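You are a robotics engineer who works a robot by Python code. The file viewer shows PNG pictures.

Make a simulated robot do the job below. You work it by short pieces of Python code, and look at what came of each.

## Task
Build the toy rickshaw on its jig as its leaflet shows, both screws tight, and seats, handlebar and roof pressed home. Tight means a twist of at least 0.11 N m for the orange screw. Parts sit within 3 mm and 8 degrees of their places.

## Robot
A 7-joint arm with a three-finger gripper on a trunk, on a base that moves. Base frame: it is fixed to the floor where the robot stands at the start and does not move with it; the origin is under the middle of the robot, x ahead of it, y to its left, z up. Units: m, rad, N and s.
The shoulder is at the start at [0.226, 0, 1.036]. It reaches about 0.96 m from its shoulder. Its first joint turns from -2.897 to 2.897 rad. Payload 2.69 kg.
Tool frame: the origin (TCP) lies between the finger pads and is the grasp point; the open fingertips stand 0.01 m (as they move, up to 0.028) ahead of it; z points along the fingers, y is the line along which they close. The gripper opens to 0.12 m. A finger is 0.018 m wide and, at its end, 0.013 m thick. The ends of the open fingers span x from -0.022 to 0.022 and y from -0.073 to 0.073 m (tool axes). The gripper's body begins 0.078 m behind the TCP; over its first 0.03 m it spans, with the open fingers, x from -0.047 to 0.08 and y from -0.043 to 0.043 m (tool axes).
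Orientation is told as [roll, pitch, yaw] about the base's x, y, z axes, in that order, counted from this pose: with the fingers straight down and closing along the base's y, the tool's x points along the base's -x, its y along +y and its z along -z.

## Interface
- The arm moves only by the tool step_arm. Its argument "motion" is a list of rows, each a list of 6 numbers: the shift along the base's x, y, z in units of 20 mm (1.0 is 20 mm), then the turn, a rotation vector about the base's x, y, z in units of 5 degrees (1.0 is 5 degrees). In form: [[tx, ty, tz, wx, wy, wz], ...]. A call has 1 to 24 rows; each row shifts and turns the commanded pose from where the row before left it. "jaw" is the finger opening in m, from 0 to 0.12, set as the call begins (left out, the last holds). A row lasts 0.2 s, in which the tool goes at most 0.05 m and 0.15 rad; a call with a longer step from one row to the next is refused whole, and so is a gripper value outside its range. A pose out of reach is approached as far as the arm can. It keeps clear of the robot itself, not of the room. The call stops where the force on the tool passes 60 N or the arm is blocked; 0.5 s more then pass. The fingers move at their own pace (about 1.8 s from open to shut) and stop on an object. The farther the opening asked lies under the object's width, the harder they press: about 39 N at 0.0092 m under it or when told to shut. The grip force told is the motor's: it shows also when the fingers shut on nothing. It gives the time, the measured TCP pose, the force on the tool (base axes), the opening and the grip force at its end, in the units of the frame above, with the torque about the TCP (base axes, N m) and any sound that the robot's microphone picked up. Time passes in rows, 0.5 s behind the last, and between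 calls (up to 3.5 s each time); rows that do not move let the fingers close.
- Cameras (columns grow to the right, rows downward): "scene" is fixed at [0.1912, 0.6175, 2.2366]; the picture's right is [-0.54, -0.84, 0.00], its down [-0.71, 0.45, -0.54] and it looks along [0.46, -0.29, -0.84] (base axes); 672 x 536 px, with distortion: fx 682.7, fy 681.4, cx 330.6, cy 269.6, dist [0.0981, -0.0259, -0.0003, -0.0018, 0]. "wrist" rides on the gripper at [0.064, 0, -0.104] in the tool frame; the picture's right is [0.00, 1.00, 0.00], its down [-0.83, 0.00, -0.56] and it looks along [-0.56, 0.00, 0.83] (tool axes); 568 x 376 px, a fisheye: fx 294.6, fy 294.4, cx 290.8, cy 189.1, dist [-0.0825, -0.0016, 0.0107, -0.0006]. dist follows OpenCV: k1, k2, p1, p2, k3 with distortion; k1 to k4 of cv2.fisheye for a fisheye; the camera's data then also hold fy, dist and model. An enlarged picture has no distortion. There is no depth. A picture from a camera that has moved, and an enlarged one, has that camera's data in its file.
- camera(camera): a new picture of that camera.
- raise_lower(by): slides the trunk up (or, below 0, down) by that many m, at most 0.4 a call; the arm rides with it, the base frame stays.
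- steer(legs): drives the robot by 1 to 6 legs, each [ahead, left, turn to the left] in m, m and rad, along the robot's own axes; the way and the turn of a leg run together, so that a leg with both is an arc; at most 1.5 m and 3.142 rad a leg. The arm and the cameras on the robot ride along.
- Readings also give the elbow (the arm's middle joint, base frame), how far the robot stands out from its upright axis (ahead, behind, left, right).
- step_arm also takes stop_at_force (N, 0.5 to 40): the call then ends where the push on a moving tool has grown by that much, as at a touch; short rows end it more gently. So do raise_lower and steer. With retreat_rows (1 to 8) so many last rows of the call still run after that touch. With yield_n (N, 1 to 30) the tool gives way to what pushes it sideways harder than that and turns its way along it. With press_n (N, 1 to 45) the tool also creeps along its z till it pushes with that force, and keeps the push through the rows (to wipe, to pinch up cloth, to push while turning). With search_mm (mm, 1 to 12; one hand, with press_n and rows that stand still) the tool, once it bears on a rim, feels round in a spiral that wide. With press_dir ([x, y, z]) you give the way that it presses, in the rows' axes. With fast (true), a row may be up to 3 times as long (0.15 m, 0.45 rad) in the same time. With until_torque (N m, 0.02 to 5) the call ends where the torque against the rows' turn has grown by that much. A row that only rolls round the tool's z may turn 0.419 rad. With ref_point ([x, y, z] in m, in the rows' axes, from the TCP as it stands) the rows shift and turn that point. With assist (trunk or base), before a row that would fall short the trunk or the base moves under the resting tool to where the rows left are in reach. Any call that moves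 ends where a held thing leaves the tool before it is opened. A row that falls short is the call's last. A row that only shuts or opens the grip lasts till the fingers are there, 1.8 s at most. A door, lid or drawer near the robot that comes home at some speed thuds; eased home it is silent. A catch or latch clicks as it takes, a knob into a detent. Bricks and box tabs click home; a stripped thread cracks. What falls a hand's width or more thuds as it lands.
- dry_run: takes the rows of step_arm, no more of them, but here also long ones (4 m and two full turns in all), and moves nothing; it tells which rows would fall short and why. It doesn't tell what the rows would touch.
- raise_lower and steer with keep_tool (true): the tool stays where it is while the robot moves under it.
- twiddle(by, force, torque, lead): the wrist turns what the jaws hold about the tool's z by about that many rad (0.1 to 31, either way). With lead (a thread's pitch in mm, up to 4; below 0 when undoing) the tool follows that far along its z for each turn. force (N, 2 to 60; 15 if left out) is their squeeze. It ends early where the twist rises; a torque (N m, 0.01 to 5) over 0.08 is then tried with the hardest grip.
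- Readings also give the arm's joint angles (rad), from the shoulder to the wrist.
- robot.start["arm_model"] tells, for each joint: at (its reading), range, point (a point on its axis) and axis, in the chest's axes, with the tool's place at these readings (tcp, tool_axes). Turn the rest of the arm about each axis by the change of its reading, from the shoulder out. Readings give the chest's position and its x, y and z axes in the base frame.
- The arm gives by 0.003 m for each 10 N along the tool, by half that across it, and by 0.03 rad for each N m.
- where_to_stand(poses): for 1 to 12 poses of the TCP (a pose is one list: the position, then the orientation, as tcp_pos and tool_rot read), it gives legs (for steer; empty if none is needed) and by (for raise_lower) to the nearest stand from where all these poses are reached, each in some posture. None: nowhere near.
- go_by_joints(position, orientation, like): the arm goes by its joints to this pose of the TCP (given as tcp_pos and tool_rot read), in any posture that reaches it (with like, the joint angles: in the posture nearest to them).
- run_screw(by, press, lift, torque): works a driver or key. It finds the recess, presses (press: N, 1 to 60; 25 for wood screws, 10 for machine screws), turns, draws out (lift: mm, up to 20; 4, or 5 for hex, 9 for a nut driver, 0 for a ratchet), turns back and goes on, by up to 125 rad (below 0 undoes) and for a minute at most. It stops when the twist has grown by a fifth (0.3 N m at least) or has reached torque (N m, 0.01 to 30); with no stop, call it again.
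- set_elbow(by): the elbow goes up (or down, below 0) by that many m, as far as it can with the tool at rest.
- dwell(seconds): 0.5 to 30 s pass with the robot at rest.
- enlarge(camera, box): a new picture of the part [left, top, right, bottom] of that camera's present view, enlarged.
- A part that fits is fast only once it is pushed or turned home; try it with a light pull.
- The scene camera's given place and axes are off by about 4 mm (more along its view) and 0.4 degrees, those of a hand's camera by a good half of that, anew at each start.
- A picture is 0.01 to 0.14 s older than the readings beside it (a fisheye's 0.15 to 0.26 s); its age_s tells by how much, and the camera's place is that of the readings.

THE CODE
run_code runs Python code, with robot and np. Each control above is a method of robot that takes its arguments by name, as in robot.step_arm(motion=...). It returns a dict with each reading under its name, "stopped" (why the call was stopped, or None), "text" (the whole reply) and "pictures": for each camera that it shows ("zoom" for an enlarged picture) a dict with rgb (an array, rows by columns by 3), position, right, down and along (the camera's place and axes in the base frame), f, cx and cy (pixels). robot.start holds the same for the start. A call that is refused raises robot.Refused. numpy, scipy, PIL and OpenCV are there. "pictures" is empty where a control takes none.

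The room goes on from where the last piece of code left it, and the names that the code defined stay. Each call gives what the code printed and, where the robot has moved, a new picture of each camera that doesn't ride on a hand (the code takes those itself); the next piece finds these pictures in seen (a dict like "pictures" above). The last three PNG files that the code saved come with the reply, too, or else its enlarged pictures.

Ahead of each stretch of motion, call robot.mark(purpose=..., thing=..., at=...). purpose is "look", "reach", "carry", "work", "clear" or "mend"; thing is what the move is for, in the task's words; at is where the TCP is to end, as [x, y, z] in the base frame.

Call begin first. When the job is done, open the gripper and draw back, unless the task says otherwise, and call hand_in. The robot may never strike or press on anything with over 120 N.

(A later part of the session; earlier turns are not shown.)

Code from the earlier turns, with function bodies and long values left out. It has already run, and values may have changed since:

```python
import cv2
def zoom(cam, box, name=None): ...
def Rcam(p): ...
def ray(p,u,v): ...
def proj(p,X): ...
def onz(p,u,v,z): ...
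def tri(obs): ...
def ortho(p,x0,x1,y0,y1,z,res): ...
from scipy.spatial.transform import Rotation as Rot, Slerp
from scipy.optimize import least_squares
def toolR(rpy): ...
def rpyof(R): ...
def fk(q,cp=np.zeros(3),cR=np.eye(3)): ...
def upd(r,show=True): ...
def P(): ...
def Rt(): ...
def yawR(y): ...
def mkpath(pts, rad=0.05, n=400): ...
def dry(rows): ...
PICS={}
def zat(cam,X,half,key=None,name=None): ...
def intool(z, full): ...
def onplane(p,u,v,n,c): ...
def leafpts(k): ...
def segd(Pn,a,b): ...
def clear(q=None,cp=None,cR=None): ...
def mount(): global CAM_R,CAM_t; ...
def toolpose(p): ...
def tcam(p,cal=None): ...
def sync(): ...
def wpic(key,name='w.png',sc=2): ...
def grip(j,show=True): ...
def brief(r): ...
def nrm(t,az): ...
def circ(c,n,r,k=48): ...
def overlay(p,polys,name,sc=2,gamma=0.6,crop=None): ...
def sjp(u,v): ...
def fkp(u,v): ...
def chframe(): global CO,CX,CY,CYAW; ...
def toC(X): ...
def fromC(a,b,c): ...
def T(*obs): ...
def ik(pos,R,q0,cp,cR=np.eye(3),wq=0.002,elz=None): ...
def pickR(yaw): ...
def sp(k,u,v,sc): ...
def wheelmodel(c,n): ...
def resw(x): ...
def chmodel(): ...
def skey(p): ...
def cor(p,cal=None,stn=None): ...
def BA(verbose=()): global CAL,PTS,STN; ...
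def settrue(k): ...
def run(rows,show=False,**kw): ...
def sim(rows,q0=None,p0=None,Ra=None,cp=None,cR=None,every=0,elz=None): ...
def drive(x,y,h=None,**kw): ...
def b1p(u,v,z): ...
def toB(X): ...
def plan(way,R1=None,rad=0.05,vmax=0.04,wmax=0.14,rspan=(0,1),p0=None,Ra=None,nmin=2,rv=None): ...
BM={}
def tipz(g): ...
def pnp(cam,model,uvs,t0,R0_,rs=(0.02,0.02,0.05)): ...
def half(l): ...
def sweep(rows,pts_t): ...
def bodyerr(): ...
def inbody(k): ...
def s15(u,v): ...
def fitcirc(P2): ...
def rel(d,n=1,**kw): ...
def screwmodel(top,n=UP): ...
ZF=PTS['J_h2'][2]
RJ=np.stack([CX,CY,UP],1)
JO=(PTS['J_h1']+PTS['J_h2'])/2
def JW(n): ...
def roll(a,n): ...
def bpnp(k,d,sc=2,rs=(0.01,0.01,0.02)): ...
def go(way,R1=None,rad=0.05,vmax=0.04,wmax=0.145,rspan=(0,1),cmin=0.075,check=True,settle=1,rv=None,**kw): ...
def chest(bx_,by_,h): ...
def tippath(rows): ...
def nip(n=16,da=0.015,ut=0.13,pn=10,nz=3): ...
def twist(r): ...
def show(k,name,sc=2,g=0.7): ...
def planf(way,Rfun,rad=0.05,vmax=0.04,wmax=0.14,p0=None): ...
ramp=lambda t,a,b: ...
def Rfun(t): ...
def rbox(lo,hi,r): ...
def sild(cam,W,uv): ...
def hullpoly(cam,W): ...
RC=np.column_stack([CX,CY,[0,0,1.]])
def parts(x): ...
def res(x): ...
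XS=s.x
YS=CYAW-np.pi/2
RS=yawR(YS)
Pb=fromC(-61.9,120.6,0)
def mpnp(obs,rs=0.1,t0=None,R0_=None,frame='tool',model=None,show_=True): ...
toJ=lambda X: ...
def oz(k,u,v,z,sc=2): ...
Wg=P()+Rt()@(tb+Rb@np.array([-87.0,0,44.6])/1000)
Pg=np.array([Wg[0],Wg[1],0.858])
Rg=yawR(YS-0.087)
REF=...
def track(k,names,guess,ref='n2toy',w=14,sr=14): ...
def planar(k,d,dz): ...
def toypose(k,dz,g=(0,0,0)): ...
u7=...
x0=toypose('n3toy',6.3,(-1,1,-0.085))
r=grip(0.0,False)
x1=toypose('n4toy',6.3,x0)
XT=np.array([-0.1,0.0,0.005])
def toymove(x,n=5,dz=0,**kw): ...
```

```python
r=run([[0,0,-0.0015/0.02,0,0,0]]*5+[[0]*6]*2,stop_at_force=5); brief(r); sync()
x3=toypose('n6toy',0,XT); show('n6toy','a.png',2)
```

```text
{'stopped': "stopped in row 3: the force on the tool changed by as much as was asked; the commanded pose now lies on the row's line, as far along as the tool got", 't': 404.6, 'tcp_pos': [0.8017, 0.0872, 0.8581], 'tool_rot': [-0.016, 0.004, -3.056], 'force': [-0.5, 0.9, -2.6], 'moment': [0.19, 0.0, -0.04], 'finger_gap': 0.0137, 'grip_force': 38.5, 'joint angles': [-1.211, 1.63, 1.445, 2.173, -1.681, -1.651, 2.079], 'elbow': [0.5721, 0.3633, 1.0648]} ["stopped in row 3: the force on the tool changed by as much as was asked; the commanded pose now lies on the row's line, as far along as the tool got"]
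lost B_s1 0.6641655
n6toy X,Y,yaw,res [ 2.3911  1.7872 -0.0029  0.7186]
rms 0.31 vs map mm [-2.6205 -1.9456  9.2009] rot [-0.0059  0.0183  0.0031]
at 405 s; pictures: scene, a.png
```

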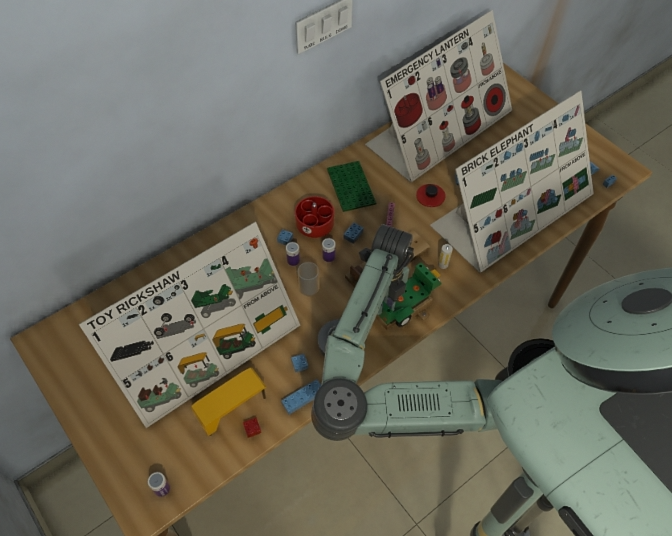

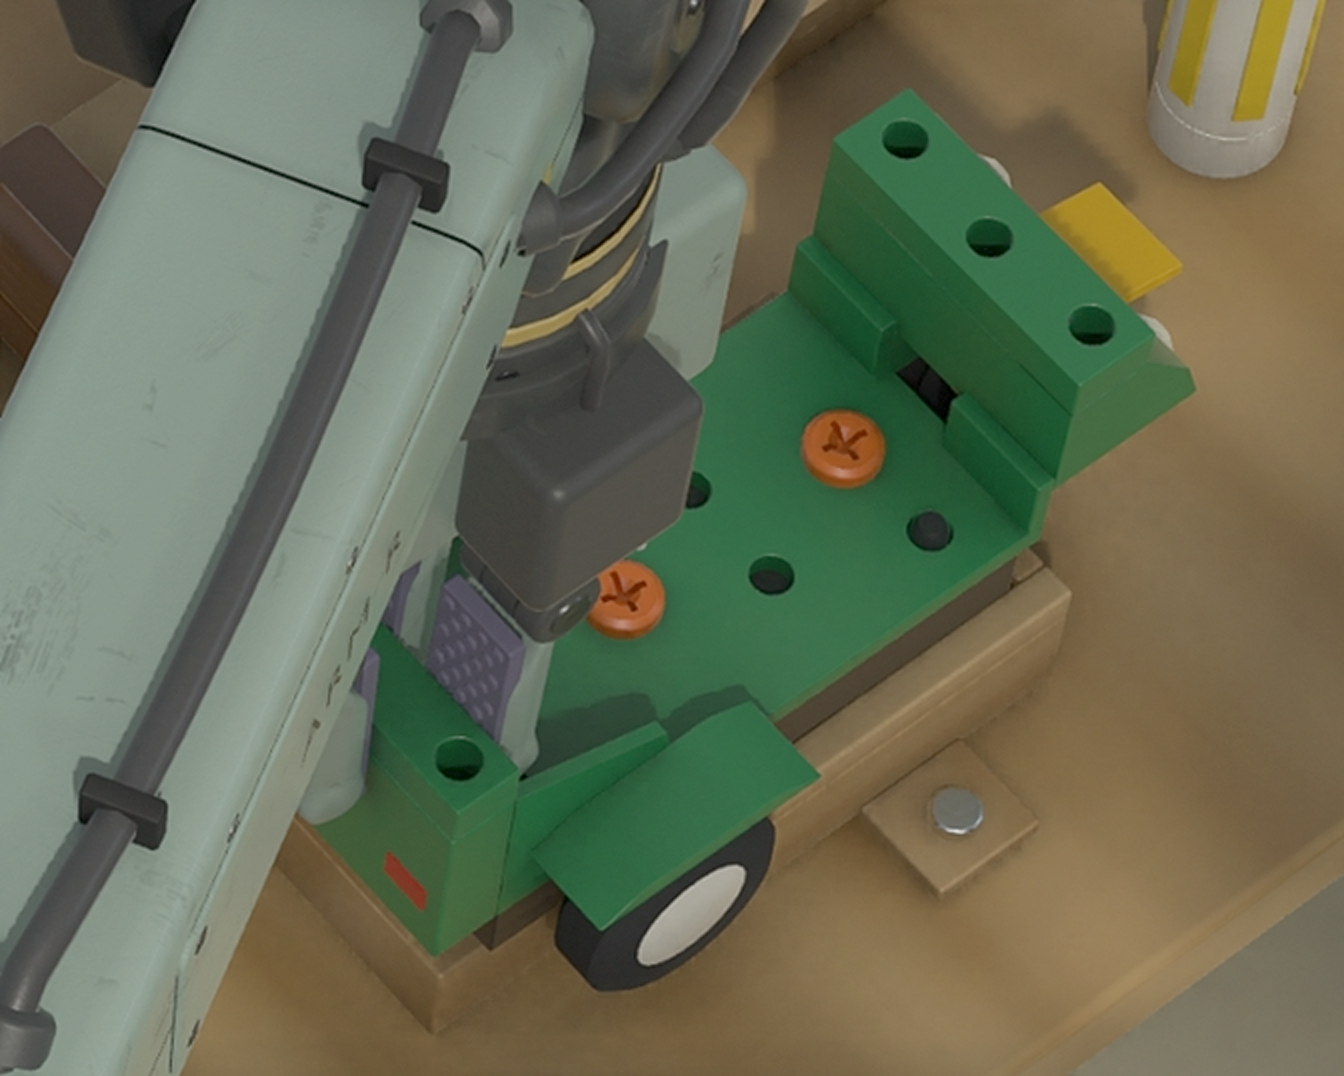

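```python
d=(CX*0.0014+CY*0.0006)/3
rows=[list(d/0.02)+[0,0,0]]*3+[[0]*6]*6
r=upd(robot.step_arm(motion=rows,press_n=4),False); brief(r); sync()
x4=toypose('n7toy',0,XT); show('n7toy','a.png',2)
```

```text
{'stopped': None, 't': 406.7, 'tcp_pos': [0.802, 0.0867, 0.85], 'tool_rot': [-0.001, 0.005, -3.054], 'force': [1.1, 2.6, 4.2], 'moment': [0.01, -0.01, 0.03], 'finger_gap': 0.0137, 'grip_force': 38.5, 'joint angles': [-1.216, 1.609, 1.459, 2.175, -1.663, -1.639, 2.084], 'elbow': [0.5725, 0.3653, 1.0554]} ['mean force: [-0.02, 2.05, 0.77]']
lost B_s1 0.7825387
n7toy X,Y,yaw,res [ 0.2344 -0.199   0.0027  0.3145]
rms 0.31 vs map mm [-1.0163 -1.1817  2.2007] rot [-0.0055  0.0035  0.0039]
at 407 s; pictures: scene, a.png
```

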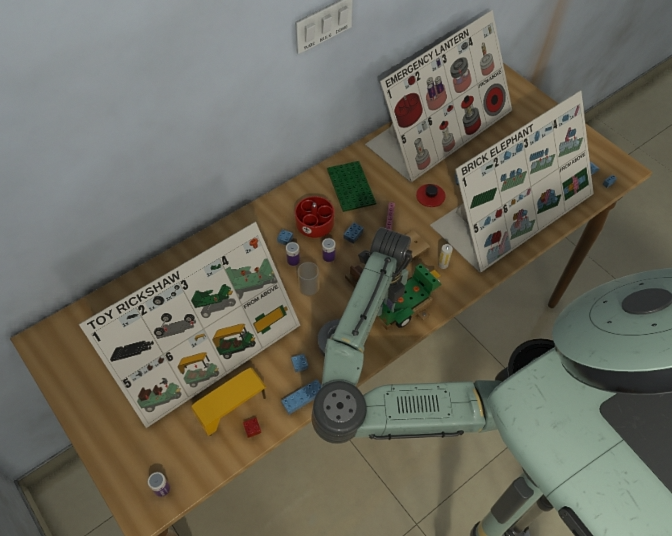

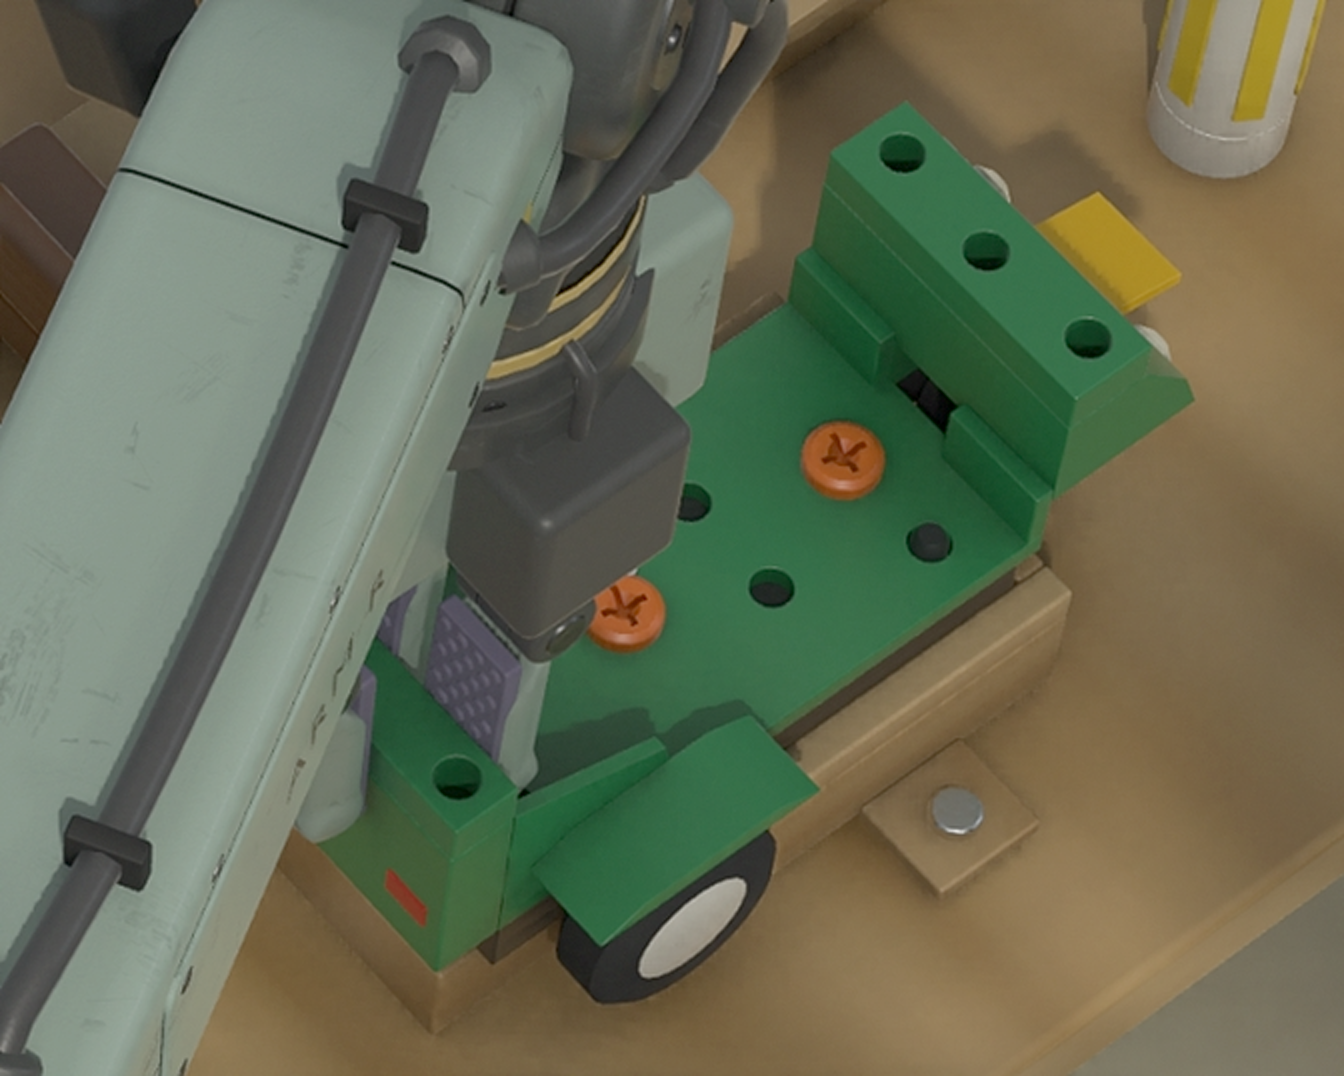

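```python
def hgt(k,uv,XY,x,dz,sc=2):
    Rz=Rot.from_rotvec([0,0,x[2]]).as_matrix(); A=JW(Rz@np.r_[XY,0]+[x[0],x[1],dz]); o,d=ray(cor(k),(uv[0]+.5)/sc-.5,(uv[1]+.5)/sc-.5); s_=((A-o)[:2]@d[:2])/(d[:2]@d[:2]); return np.round((o+d*s_-A)*1000,1)
print('now rear',hgt('n1toy',(611,585),[-25.5,0],x0,6.3),'front',hgt('n1toy',(847,450),[25.5,0],x0,6.3),'hole',hgt('n1toy',(762,572),[-0.5,-11],x0,6.3))
xu=planar('u7s',u7,0); print('before rear',hgt('u7s',(513,656),[-25.5,0],xu,0),'front',hgt('u7s',(777,471),[25.5,0],xu,0))
wpic('n7',None); zat('wrist',(330,150),100,'n7z'); 
robot.mark(purpose='reach',thing='rear seat',at=Pb.tolist())
r=grip(0.024,False); sync()
r=go([P()+[0,0,0.048],Pb+[0,0,0.06],Pb+[0,0,0.022]],RS,rad=0.025,vmax=0.03,settle=2)
wpic('n8','w.png'); zat('wrist',(300,140),90,'n8z'); show('n8z','a.png',2)
x5=toypose('n8toy',0,XT); show('n8toy','b.png',2)
```

```text
now rear [-0.1 -0.1  2.4] front [-0.  -0.   2.1] hole [ 0.1  0.1 -0.5]
before rear [-0.1 -0.1  5.5] front [0.  0.  5.6]
9 [0.9287 0.0718 0.854 ] [-0.94  1.63  1.49  1.73 -1.64 -1.64  2.25] 0.0 elb [0.65 0.31 1.06] {'rick': 0.189, 'ele': 0.273, 'lan': 0.386}
rows 10 emax 0.0 cmin 0.189
{'stopped': None, 't': 411.5, 'tcp_pos': [0.9268, 0.0709, 0.8468], 'tool_rot': [0.002, -0.002, -3.053], 'force': [-0.6, 0.0, -0.2], 'moment': [0.01, 0.0, 0.05], 'finger_gap': 0.0243, 'grip_force': 0.0, 'joint angles': [-0.935, 1.611, 1.496, 1.733, -1.625, -1.639, 2.244], 'elbow': [0.6562, 0.3076, 1.0576]} ['mean force: [-0.15, 0.04, -0.09]']
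n8toy X,Y,yaw,res [ 0.2291 -0.1777  0.0018  0.3206]
rms 0.3 vs map mm [-0.8057 -0.9606  1.8231] rot [-0.0047  0.0034  0.0026]
at 412 s; pictures: scene, w.png, a.png, b.png
```

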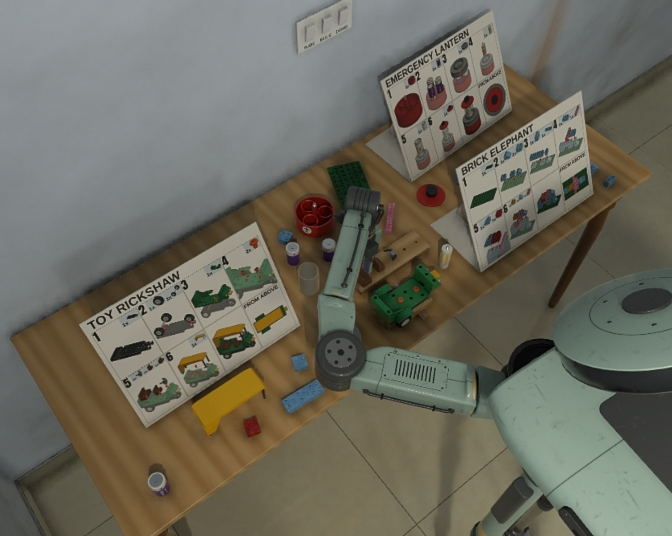

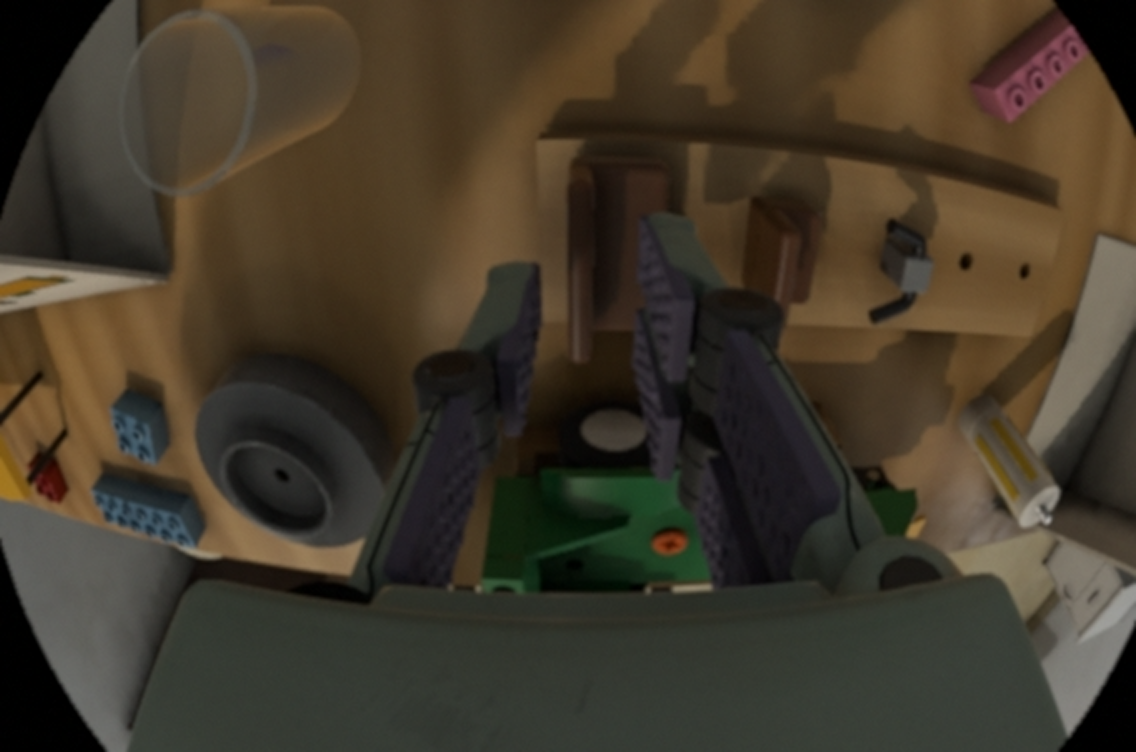

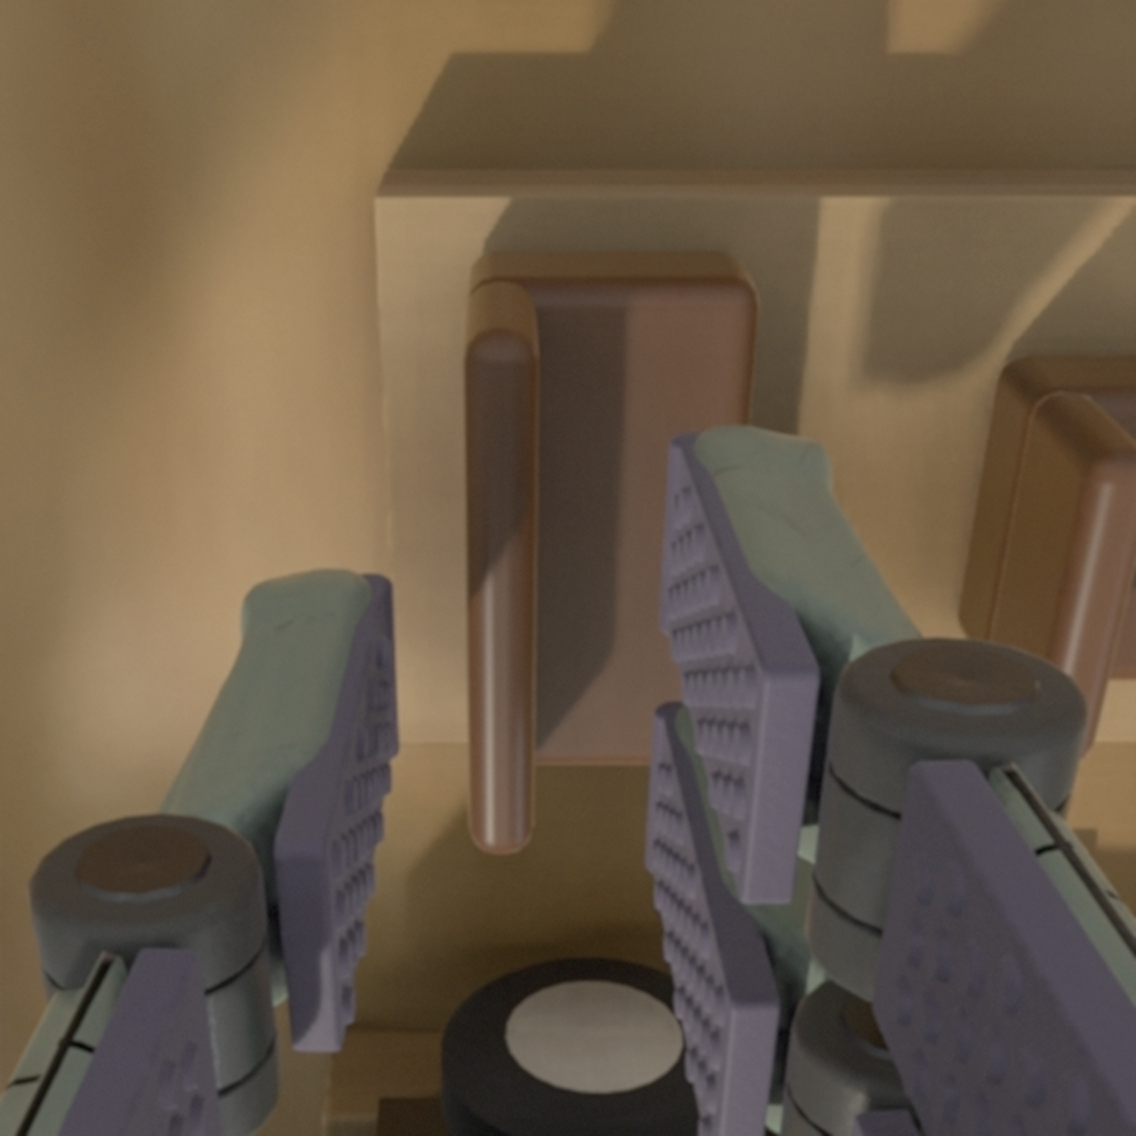

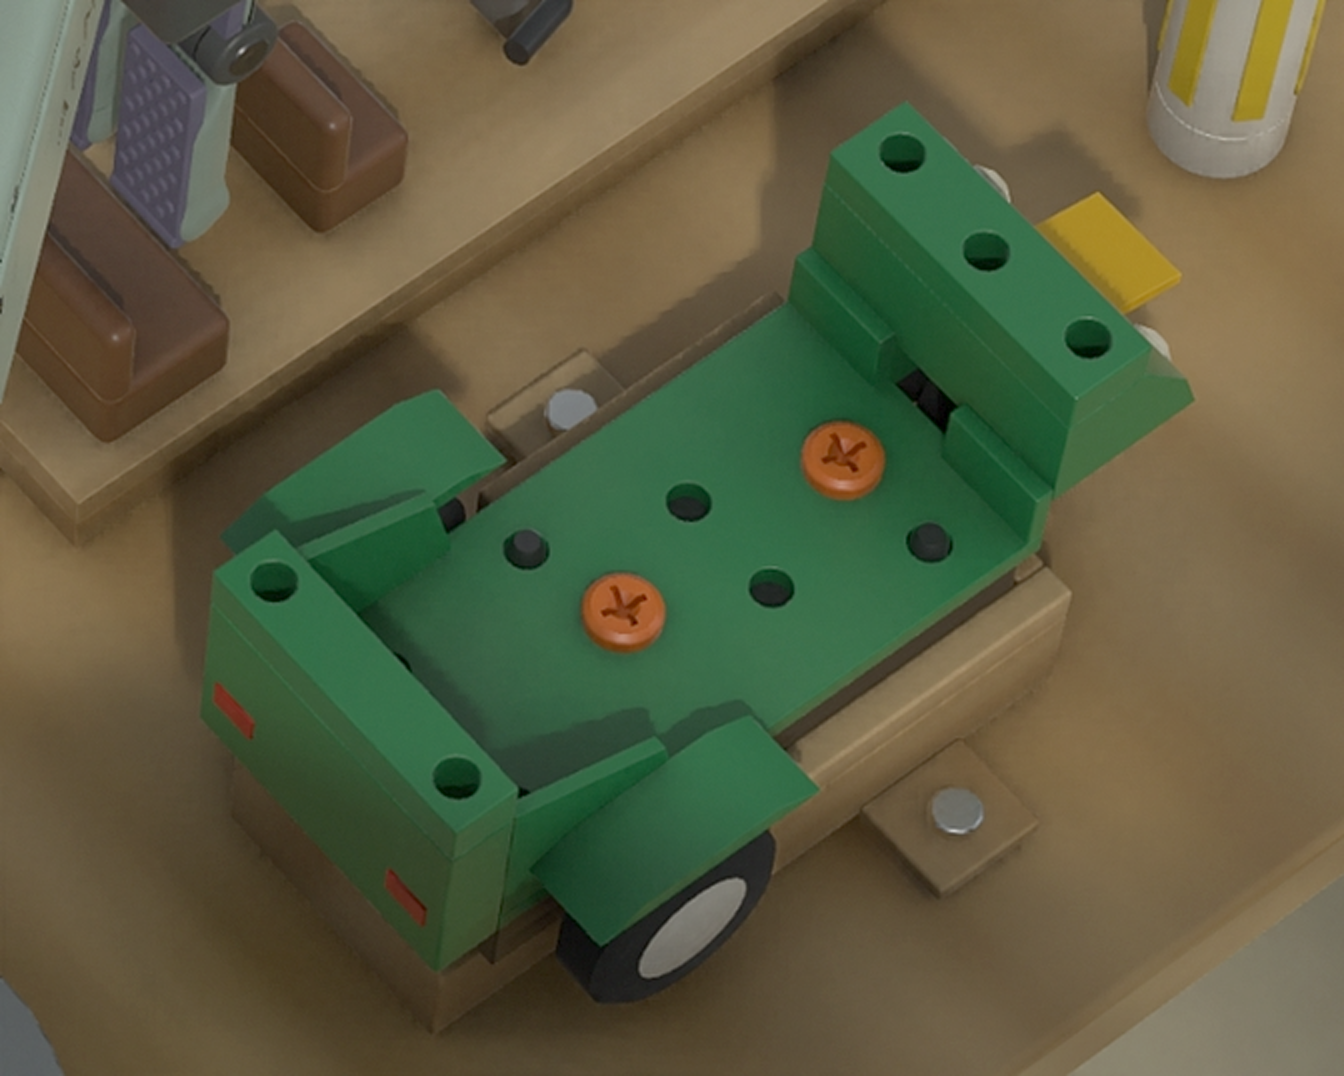

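```python
def seatmodel(d,w,h1,h2,t,r=2.95): return {'b':rbox([-d/2,-w/2,0],[d/2,w/2,h1],r),'k':rbox([-d/2,-w/2,h1-1],[-d/2+t,w/2,h2],r)}
MB=seatmodel(*XS[5:10]); MD=seatmodel(*XS[12:17])
def silpose(k,model,obs,t0,R0_,sc=2,rs=(0.01,0.01,0.03),ts=(1,1,1)):
    c=tcam(k)
    def res(x):
        R=R0_@Rot.from_rotvec(x[3:]/100).as_matrix(); t=t0+x[:3]/1000
        return np.concatenate([sild(c,model[n]/1000@R.T+t,(np.array(uv,float)+.5)/sc-.5)/0.5 for n,uv in obs.items()]+[x[3:]/100/np.array(rs),x[:3]/1000/np.array(ts)])
    s=least_squares(res,np.zeros(6)); t=t0+s.x[:3]/1000; R=R0_@Rot.from_rotvec(s.x[3:]/100).as_matrix()
    print('t(tool) mm',t*1000,'rot',s.x[3:]/100,'rms px',(0.5*np.sqrt(np.mean(s.fun[:-6]**2))).round(2)); return t,R
tB,RB=silpose('n8z',MB,{'k':[(466,360),(470,820),(538,360),(533,820),(501,854)],'b':[(520,252),(700,252),(758,300),(750,410),(560,765),(630,765),(745,270)]},Rt().T@(fromC(XS[3],XS[4],XS[0])-P()),Rt().T@RC)
top=tB+RB@np.array([-XS[5]/2+XS[9]/2,0,XS[8]])/1000; print('backrest top in tool',top*1000,'world',toC(P()+Rt()@top))
c=tcam('n8z')
for nm,uv,yy in [('single tip',(390,578),-0.01215),('double tip',(672,438),0.01215)]:
    o,d=ray(c,(uv[0]+.5)/2-.5,(uv[1]+.5)/2-.5); xx=0.009 if yy<0 else 0.022; print(nm,(o+d*(xx-o[0])/d[0])*1000)
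```

```text
t(tool) mm [ 0.0601  9.0218 72.3874] rot [-0.0035  0.003  -0.0009] rms px 0.35
backrest top in tool [ 0.12   -2.3044 35.2736] world [-62.537  120.4056  16.4298]
single tip [  9.     -12.4024  25.8766]
double tip [22.     12.2349 25.247 ]
at 412 s; pictures: none, as the robot has not moved
```

```python
d=Rt()@np.array([0.0001,-0.0022,0.0165])
r=go([P()+d],RS,vmax=0.006,check=False,settle=2,stop_at_force=4)
zat('wrist',(300,140),90,'n9z'); show('n9z','a.png',2)
```

```text
{'stopped': None, 't': 412.9, 'tcp_pos': [0.9279, 0.0724, 0.8312], 'tool_rot': [0.004, -0.002, -3.053], 'force': [1.0, -0.4, 0.8], 'moment': [0.0, 0.01, 0.01], 'finger_gap': 0.0243, 'grip_force': 0.0, 'joint angles': [-0.942, 1.588, 1.513, 1.74, -1.599, -1.623, 2.248], 'elbow': [0.6523, 0.3074, 1.0469]} ['mean force: [-0.04, -0.57, -0.09]']
at 413 s; pictures: scene, a.png
```

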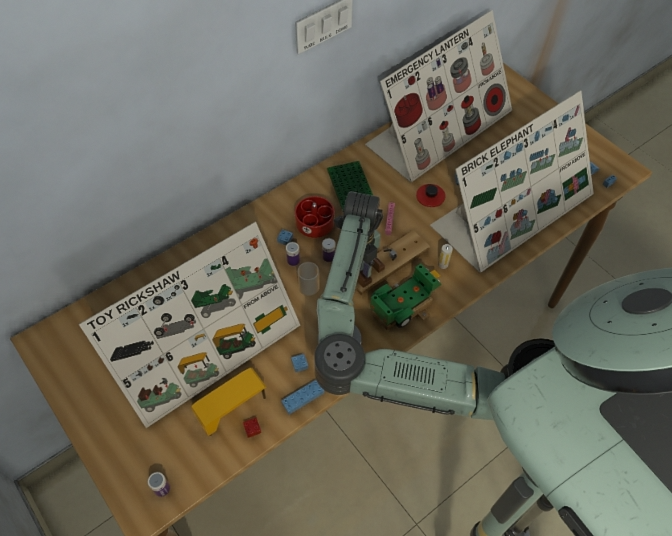

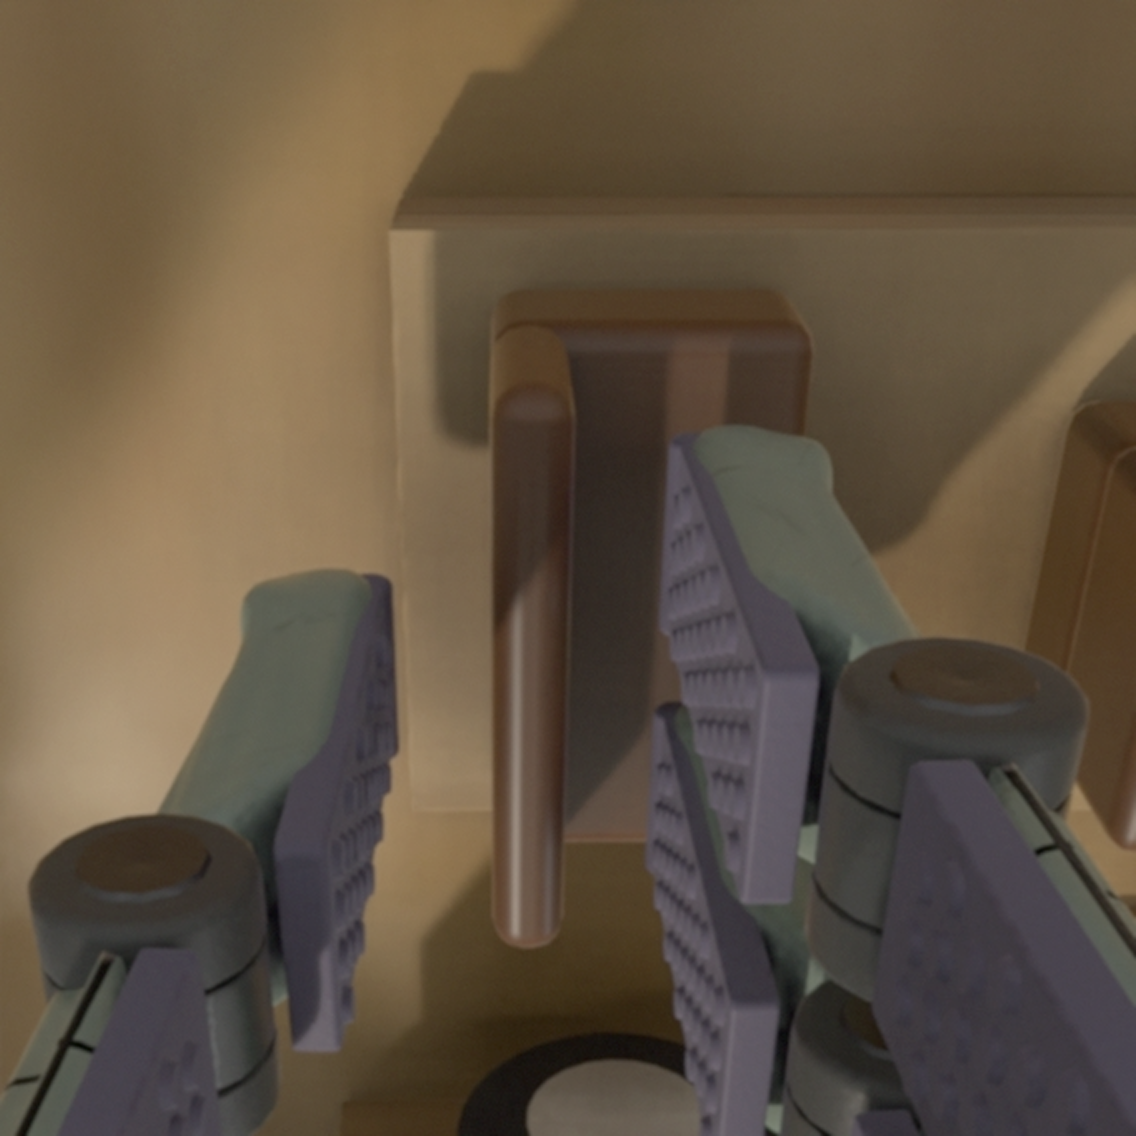

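```python
r=grip(0.0,False); brief(r); sync()
zat('wrist',(300,140),90,'n10z'); show('n10z','b.png',2)
assert 0.004<r['finger_gap']<0.009
Ph1=JW([-64.3-11.4+0.3,0,0]); Ph1[2]=0.904
robot.mark(purpose='carry',thing='rear seat',at=[Ph1[0],Ph1[1],0.875])
p=P()
rows=[[0,0,0.2,0,0,0],[0,0,0.4,0,0,0]]+plan([p+[0,0,0.07],(p+Ph1)/2*[1,1,0]+[0,0,0.925],Ph1+[0,0,0.02],Ph1],RS,rad=0.025,vmax=0.025,p0=p+[0,0,0.012])+[[0]*6]*2
sim(rows); assert sim.emax<0.002
r=run(rows); brief(r); sync()
zat('wrist',(320,140),100,'n11z'); show('n11z','a.png',2)
zat('scene',JW([-40,0,40]),45,'n11s'); show('n11s','c.png',2)
```

```text
{'stopped': None, 't': 413.9, 'tcp_pos': [0.9279, 0.0723, 0.8311], 'tool_rot': [0.004, -0.002, -3.046], 'force': [0.4, -0.5, -0.5], 'moment': [-0.03, 0.0, 0.03], 'finger_gap': 0.0072, 'grip_force': 38.6, 'joint angles': [-0.942, 1.588, 1.513, 1.74, -1.599, -1.625, 2.239], 'elbow': [0.6523, 0.3074, 1.0469]} ['mean force: [0.03, -0.04, -0.11]']
14 [0.8071 0.0749 0.904 ] [-1.17  1.66  1.34  2.13 -1.77 -1.72  2.06] 0.0 elb [0.58 0.35 1.08] {'rick': 0.242, 'ele': 0.289, 'lan': 0.476}
rows 15 emax 0.0 cmin 0.186
{'stopped': None, 't': 417.0, 'tcp_pos': [0.8044, 0.0751, 0.904], 'tool_rot': [0.0, 0.004, -3.055], 'force': [0.2, 0.2, -0.4], 'moment': [0.0, -0.01, -0.01], 'finger_gap': 0.0072, 'grip_force': 38.1, 'joint angles': [-1.178, 1.677, 1.344, 2.143, -1.78, -1.698, 2.058], 'elbow': [0.5792, 0.3548, 1.0897]} ['mean force: [0.88, -0.37, -0.58]']
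at 417 s; pictures: scene, b.png, a.png, c.png
```

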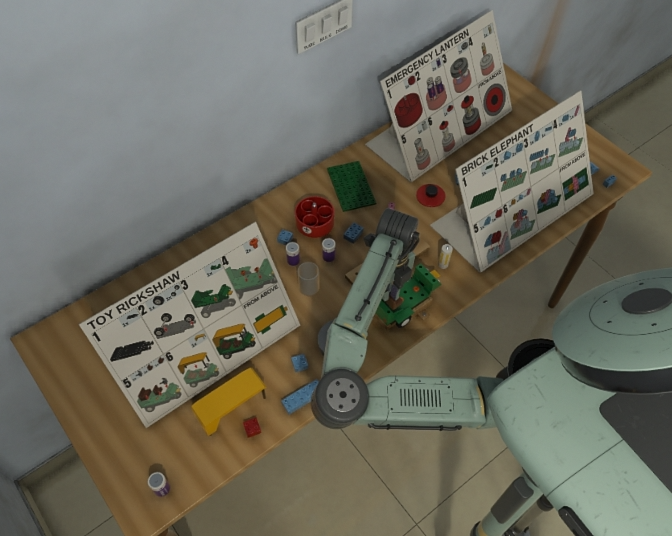

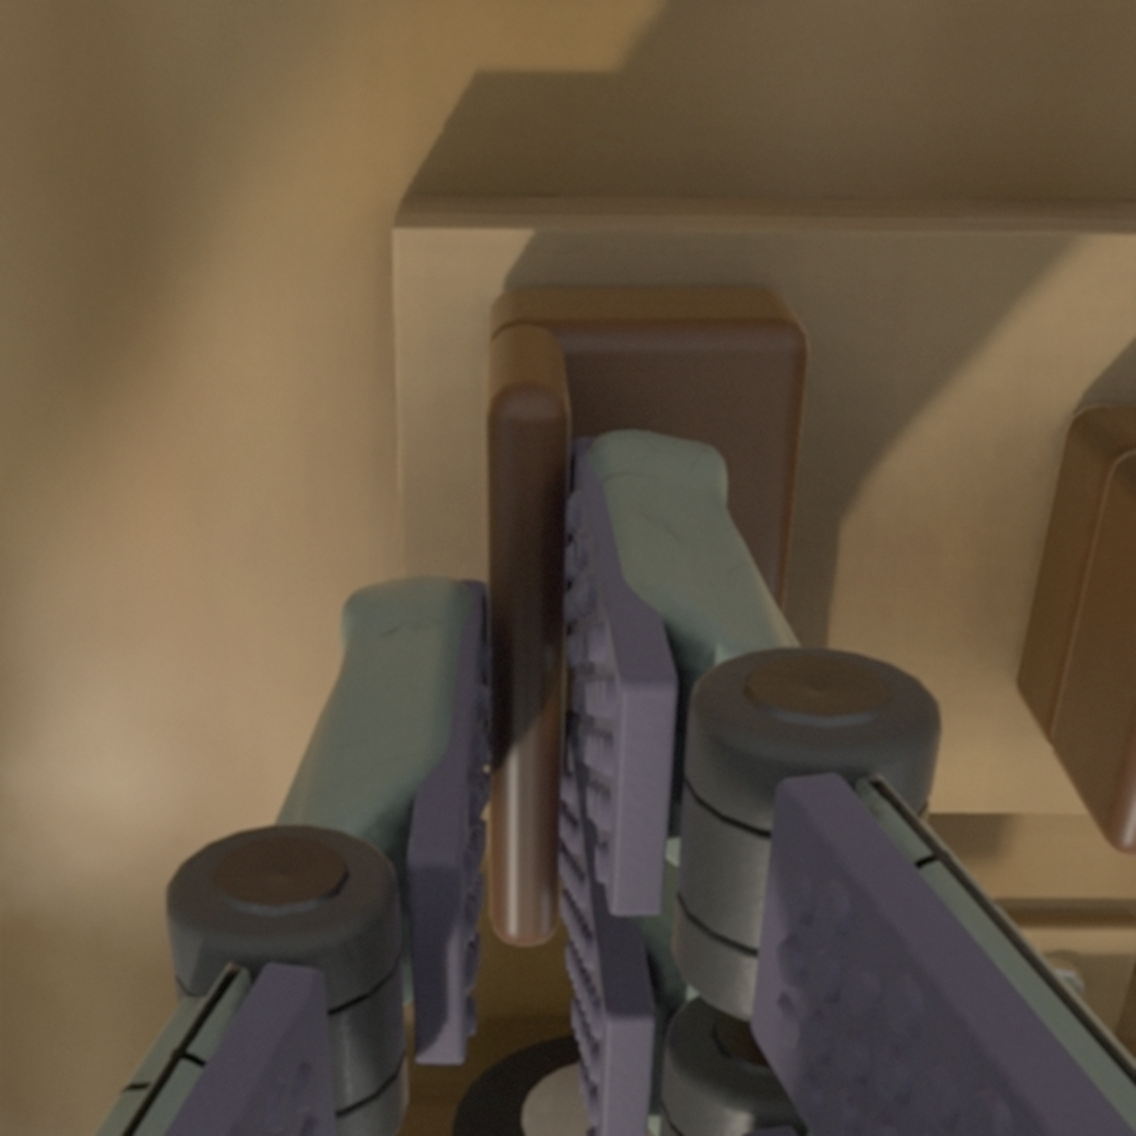

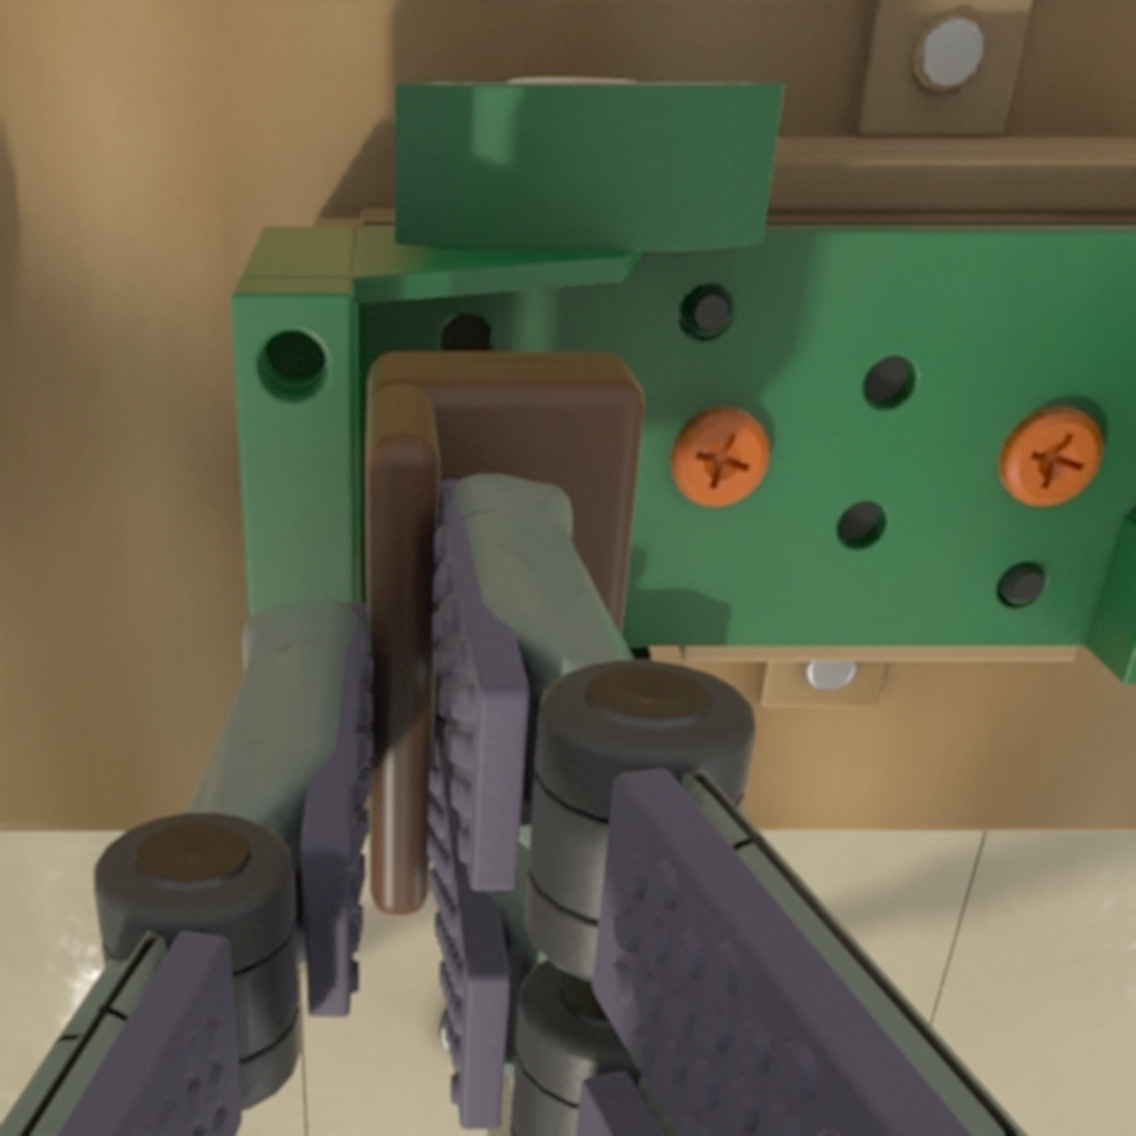

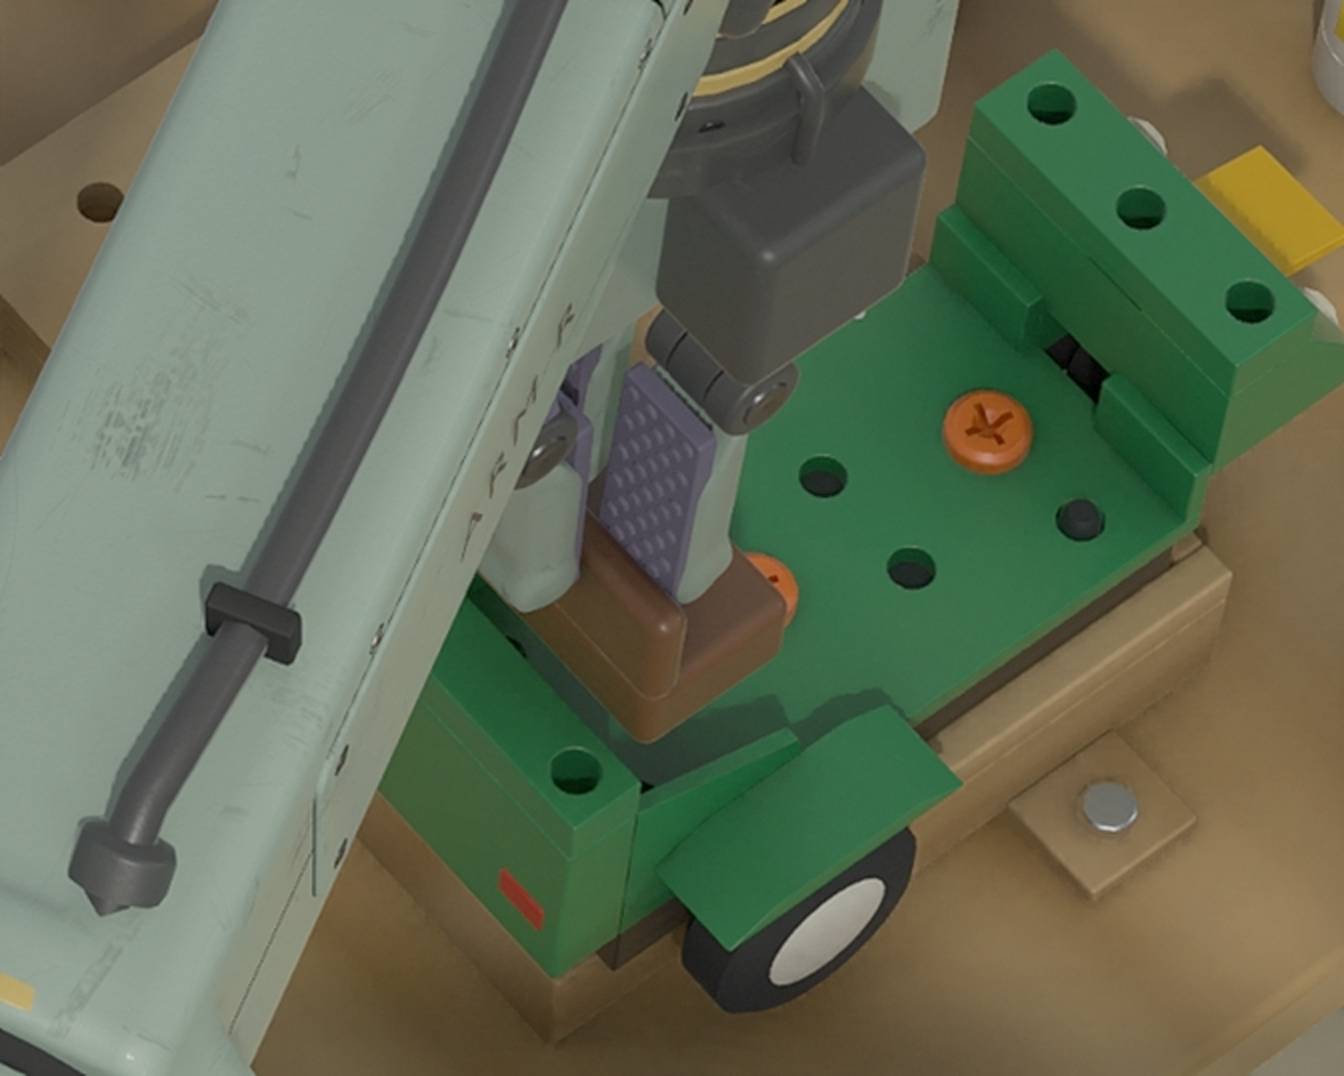

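```python
RBt=RS.T@RC
tB,RB=silpose('n11z',MB,{'k':[(367,470),(371,890),(440,460),(427,890),(398,914)],'b':[(400,352),(590,353),(645,405),(630,560),(622,640),(633,375),(367,385)]},np.array([0,0.0113,0.056]),RBt)
tb,Rb=mpnp({'n11z':(2,{'E_L':(293,365),'B_p2':(706,312),'B_s1':(889,382),'B_s2':(861,525),'B_p1':(1021,585),'B_r1':(466,339)})},rs=(0.01,0.01,0.05))
def relpose(t,R,tb,Rb): 
    x=Rb.T@(t-tb)*1000; w=Rot.from_matrix(Rb.T@R).as_rotvec(); print('part in body frame',x,w); return x,w
xr,wr=relpose(tB,RB,tb,Rb)
def scenefit(k,model,obs,x0,sc=2,xt=None):
    xt=x5 if xt is None else xt; c=cor(k)
    def res(x):
        Rz=Rot.from_rotvec([0,0,xt[2]]).as_matrix()
        return np.concatenate([sild(c,JO+((model[n]+[x[0],x[1],x0[2]])@Rz.T+[xt[0],xt[1],0])/1000@RJ.T,(np.array(uv,float)+.5)/sc-.5) for n,uv in obs.items()])
    s=least_squares(res,x0[:2]); print('scene: at z',round(x0[2],1),s.x,'rms',np.sqrt(np.mean(s.fun**2)).round(2)); return s.x
scenefit('n11s',MB,{'b':[(540,650),(600,707),(647,742),(700,710),(760,670),(784,620),(760,577)]},xr)
```

```text
t(tool) mm [ 0.327  11.4289 55.1166] rot [-0.0046 -0.0025  0.0013] rms px 0.72
rms 0.38 vs map mm [-1.546   0.9504  1.2238] rot [ 0.006   0.0069 -0.0031]
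part in body frame [-63.5481  -1.2491  46.3518] [-0.0055 -0.0091  0.0018]
scene: at z 46.4 [-64.0116  -1.0889] rms 1.06
at 417 s; pictures: none, as the robot has not moved
```

```python
def mv(dJ,n=2,settle=2,**kw):
    d=RJ@np.array(dJ,float)/1000; r=run([list(d/0.02/n)+[0,0,0]]*n+[[0]*6]*settle,**kw); brief(r); sync(); return r
mv([-0.1,1.2,-8],2)
zat('wrist',(320,140),100,'n12z'); show('n12z','a.png',2)
zat('scene',JW([-40,0,40]),45,'n12s'); show('n12s','c.png',2)
```

```text
{'stopped': None, 't': 417.9, 'tcp_pos': [0.8062, 0.0744, 0.8973], 'tool_rot': [0.0, 0.004, -3.055], 'force': [0.8, 0.1, -0.7], 'moment': [0.02, -0.01, 0.02], 'finger_gap': 0.0072, 'grip_force': 39.4, 'joint angles': [-1.176, 1.667, 1.361, 2.143, -1.761, -1.691, 2.059], 'elbow': [0.5806, 0.3536, 1.0808]} ['mean force: [0.01, -0.07, -0.53]']
at 418 s; pictures: scene, a.png, c.png
```

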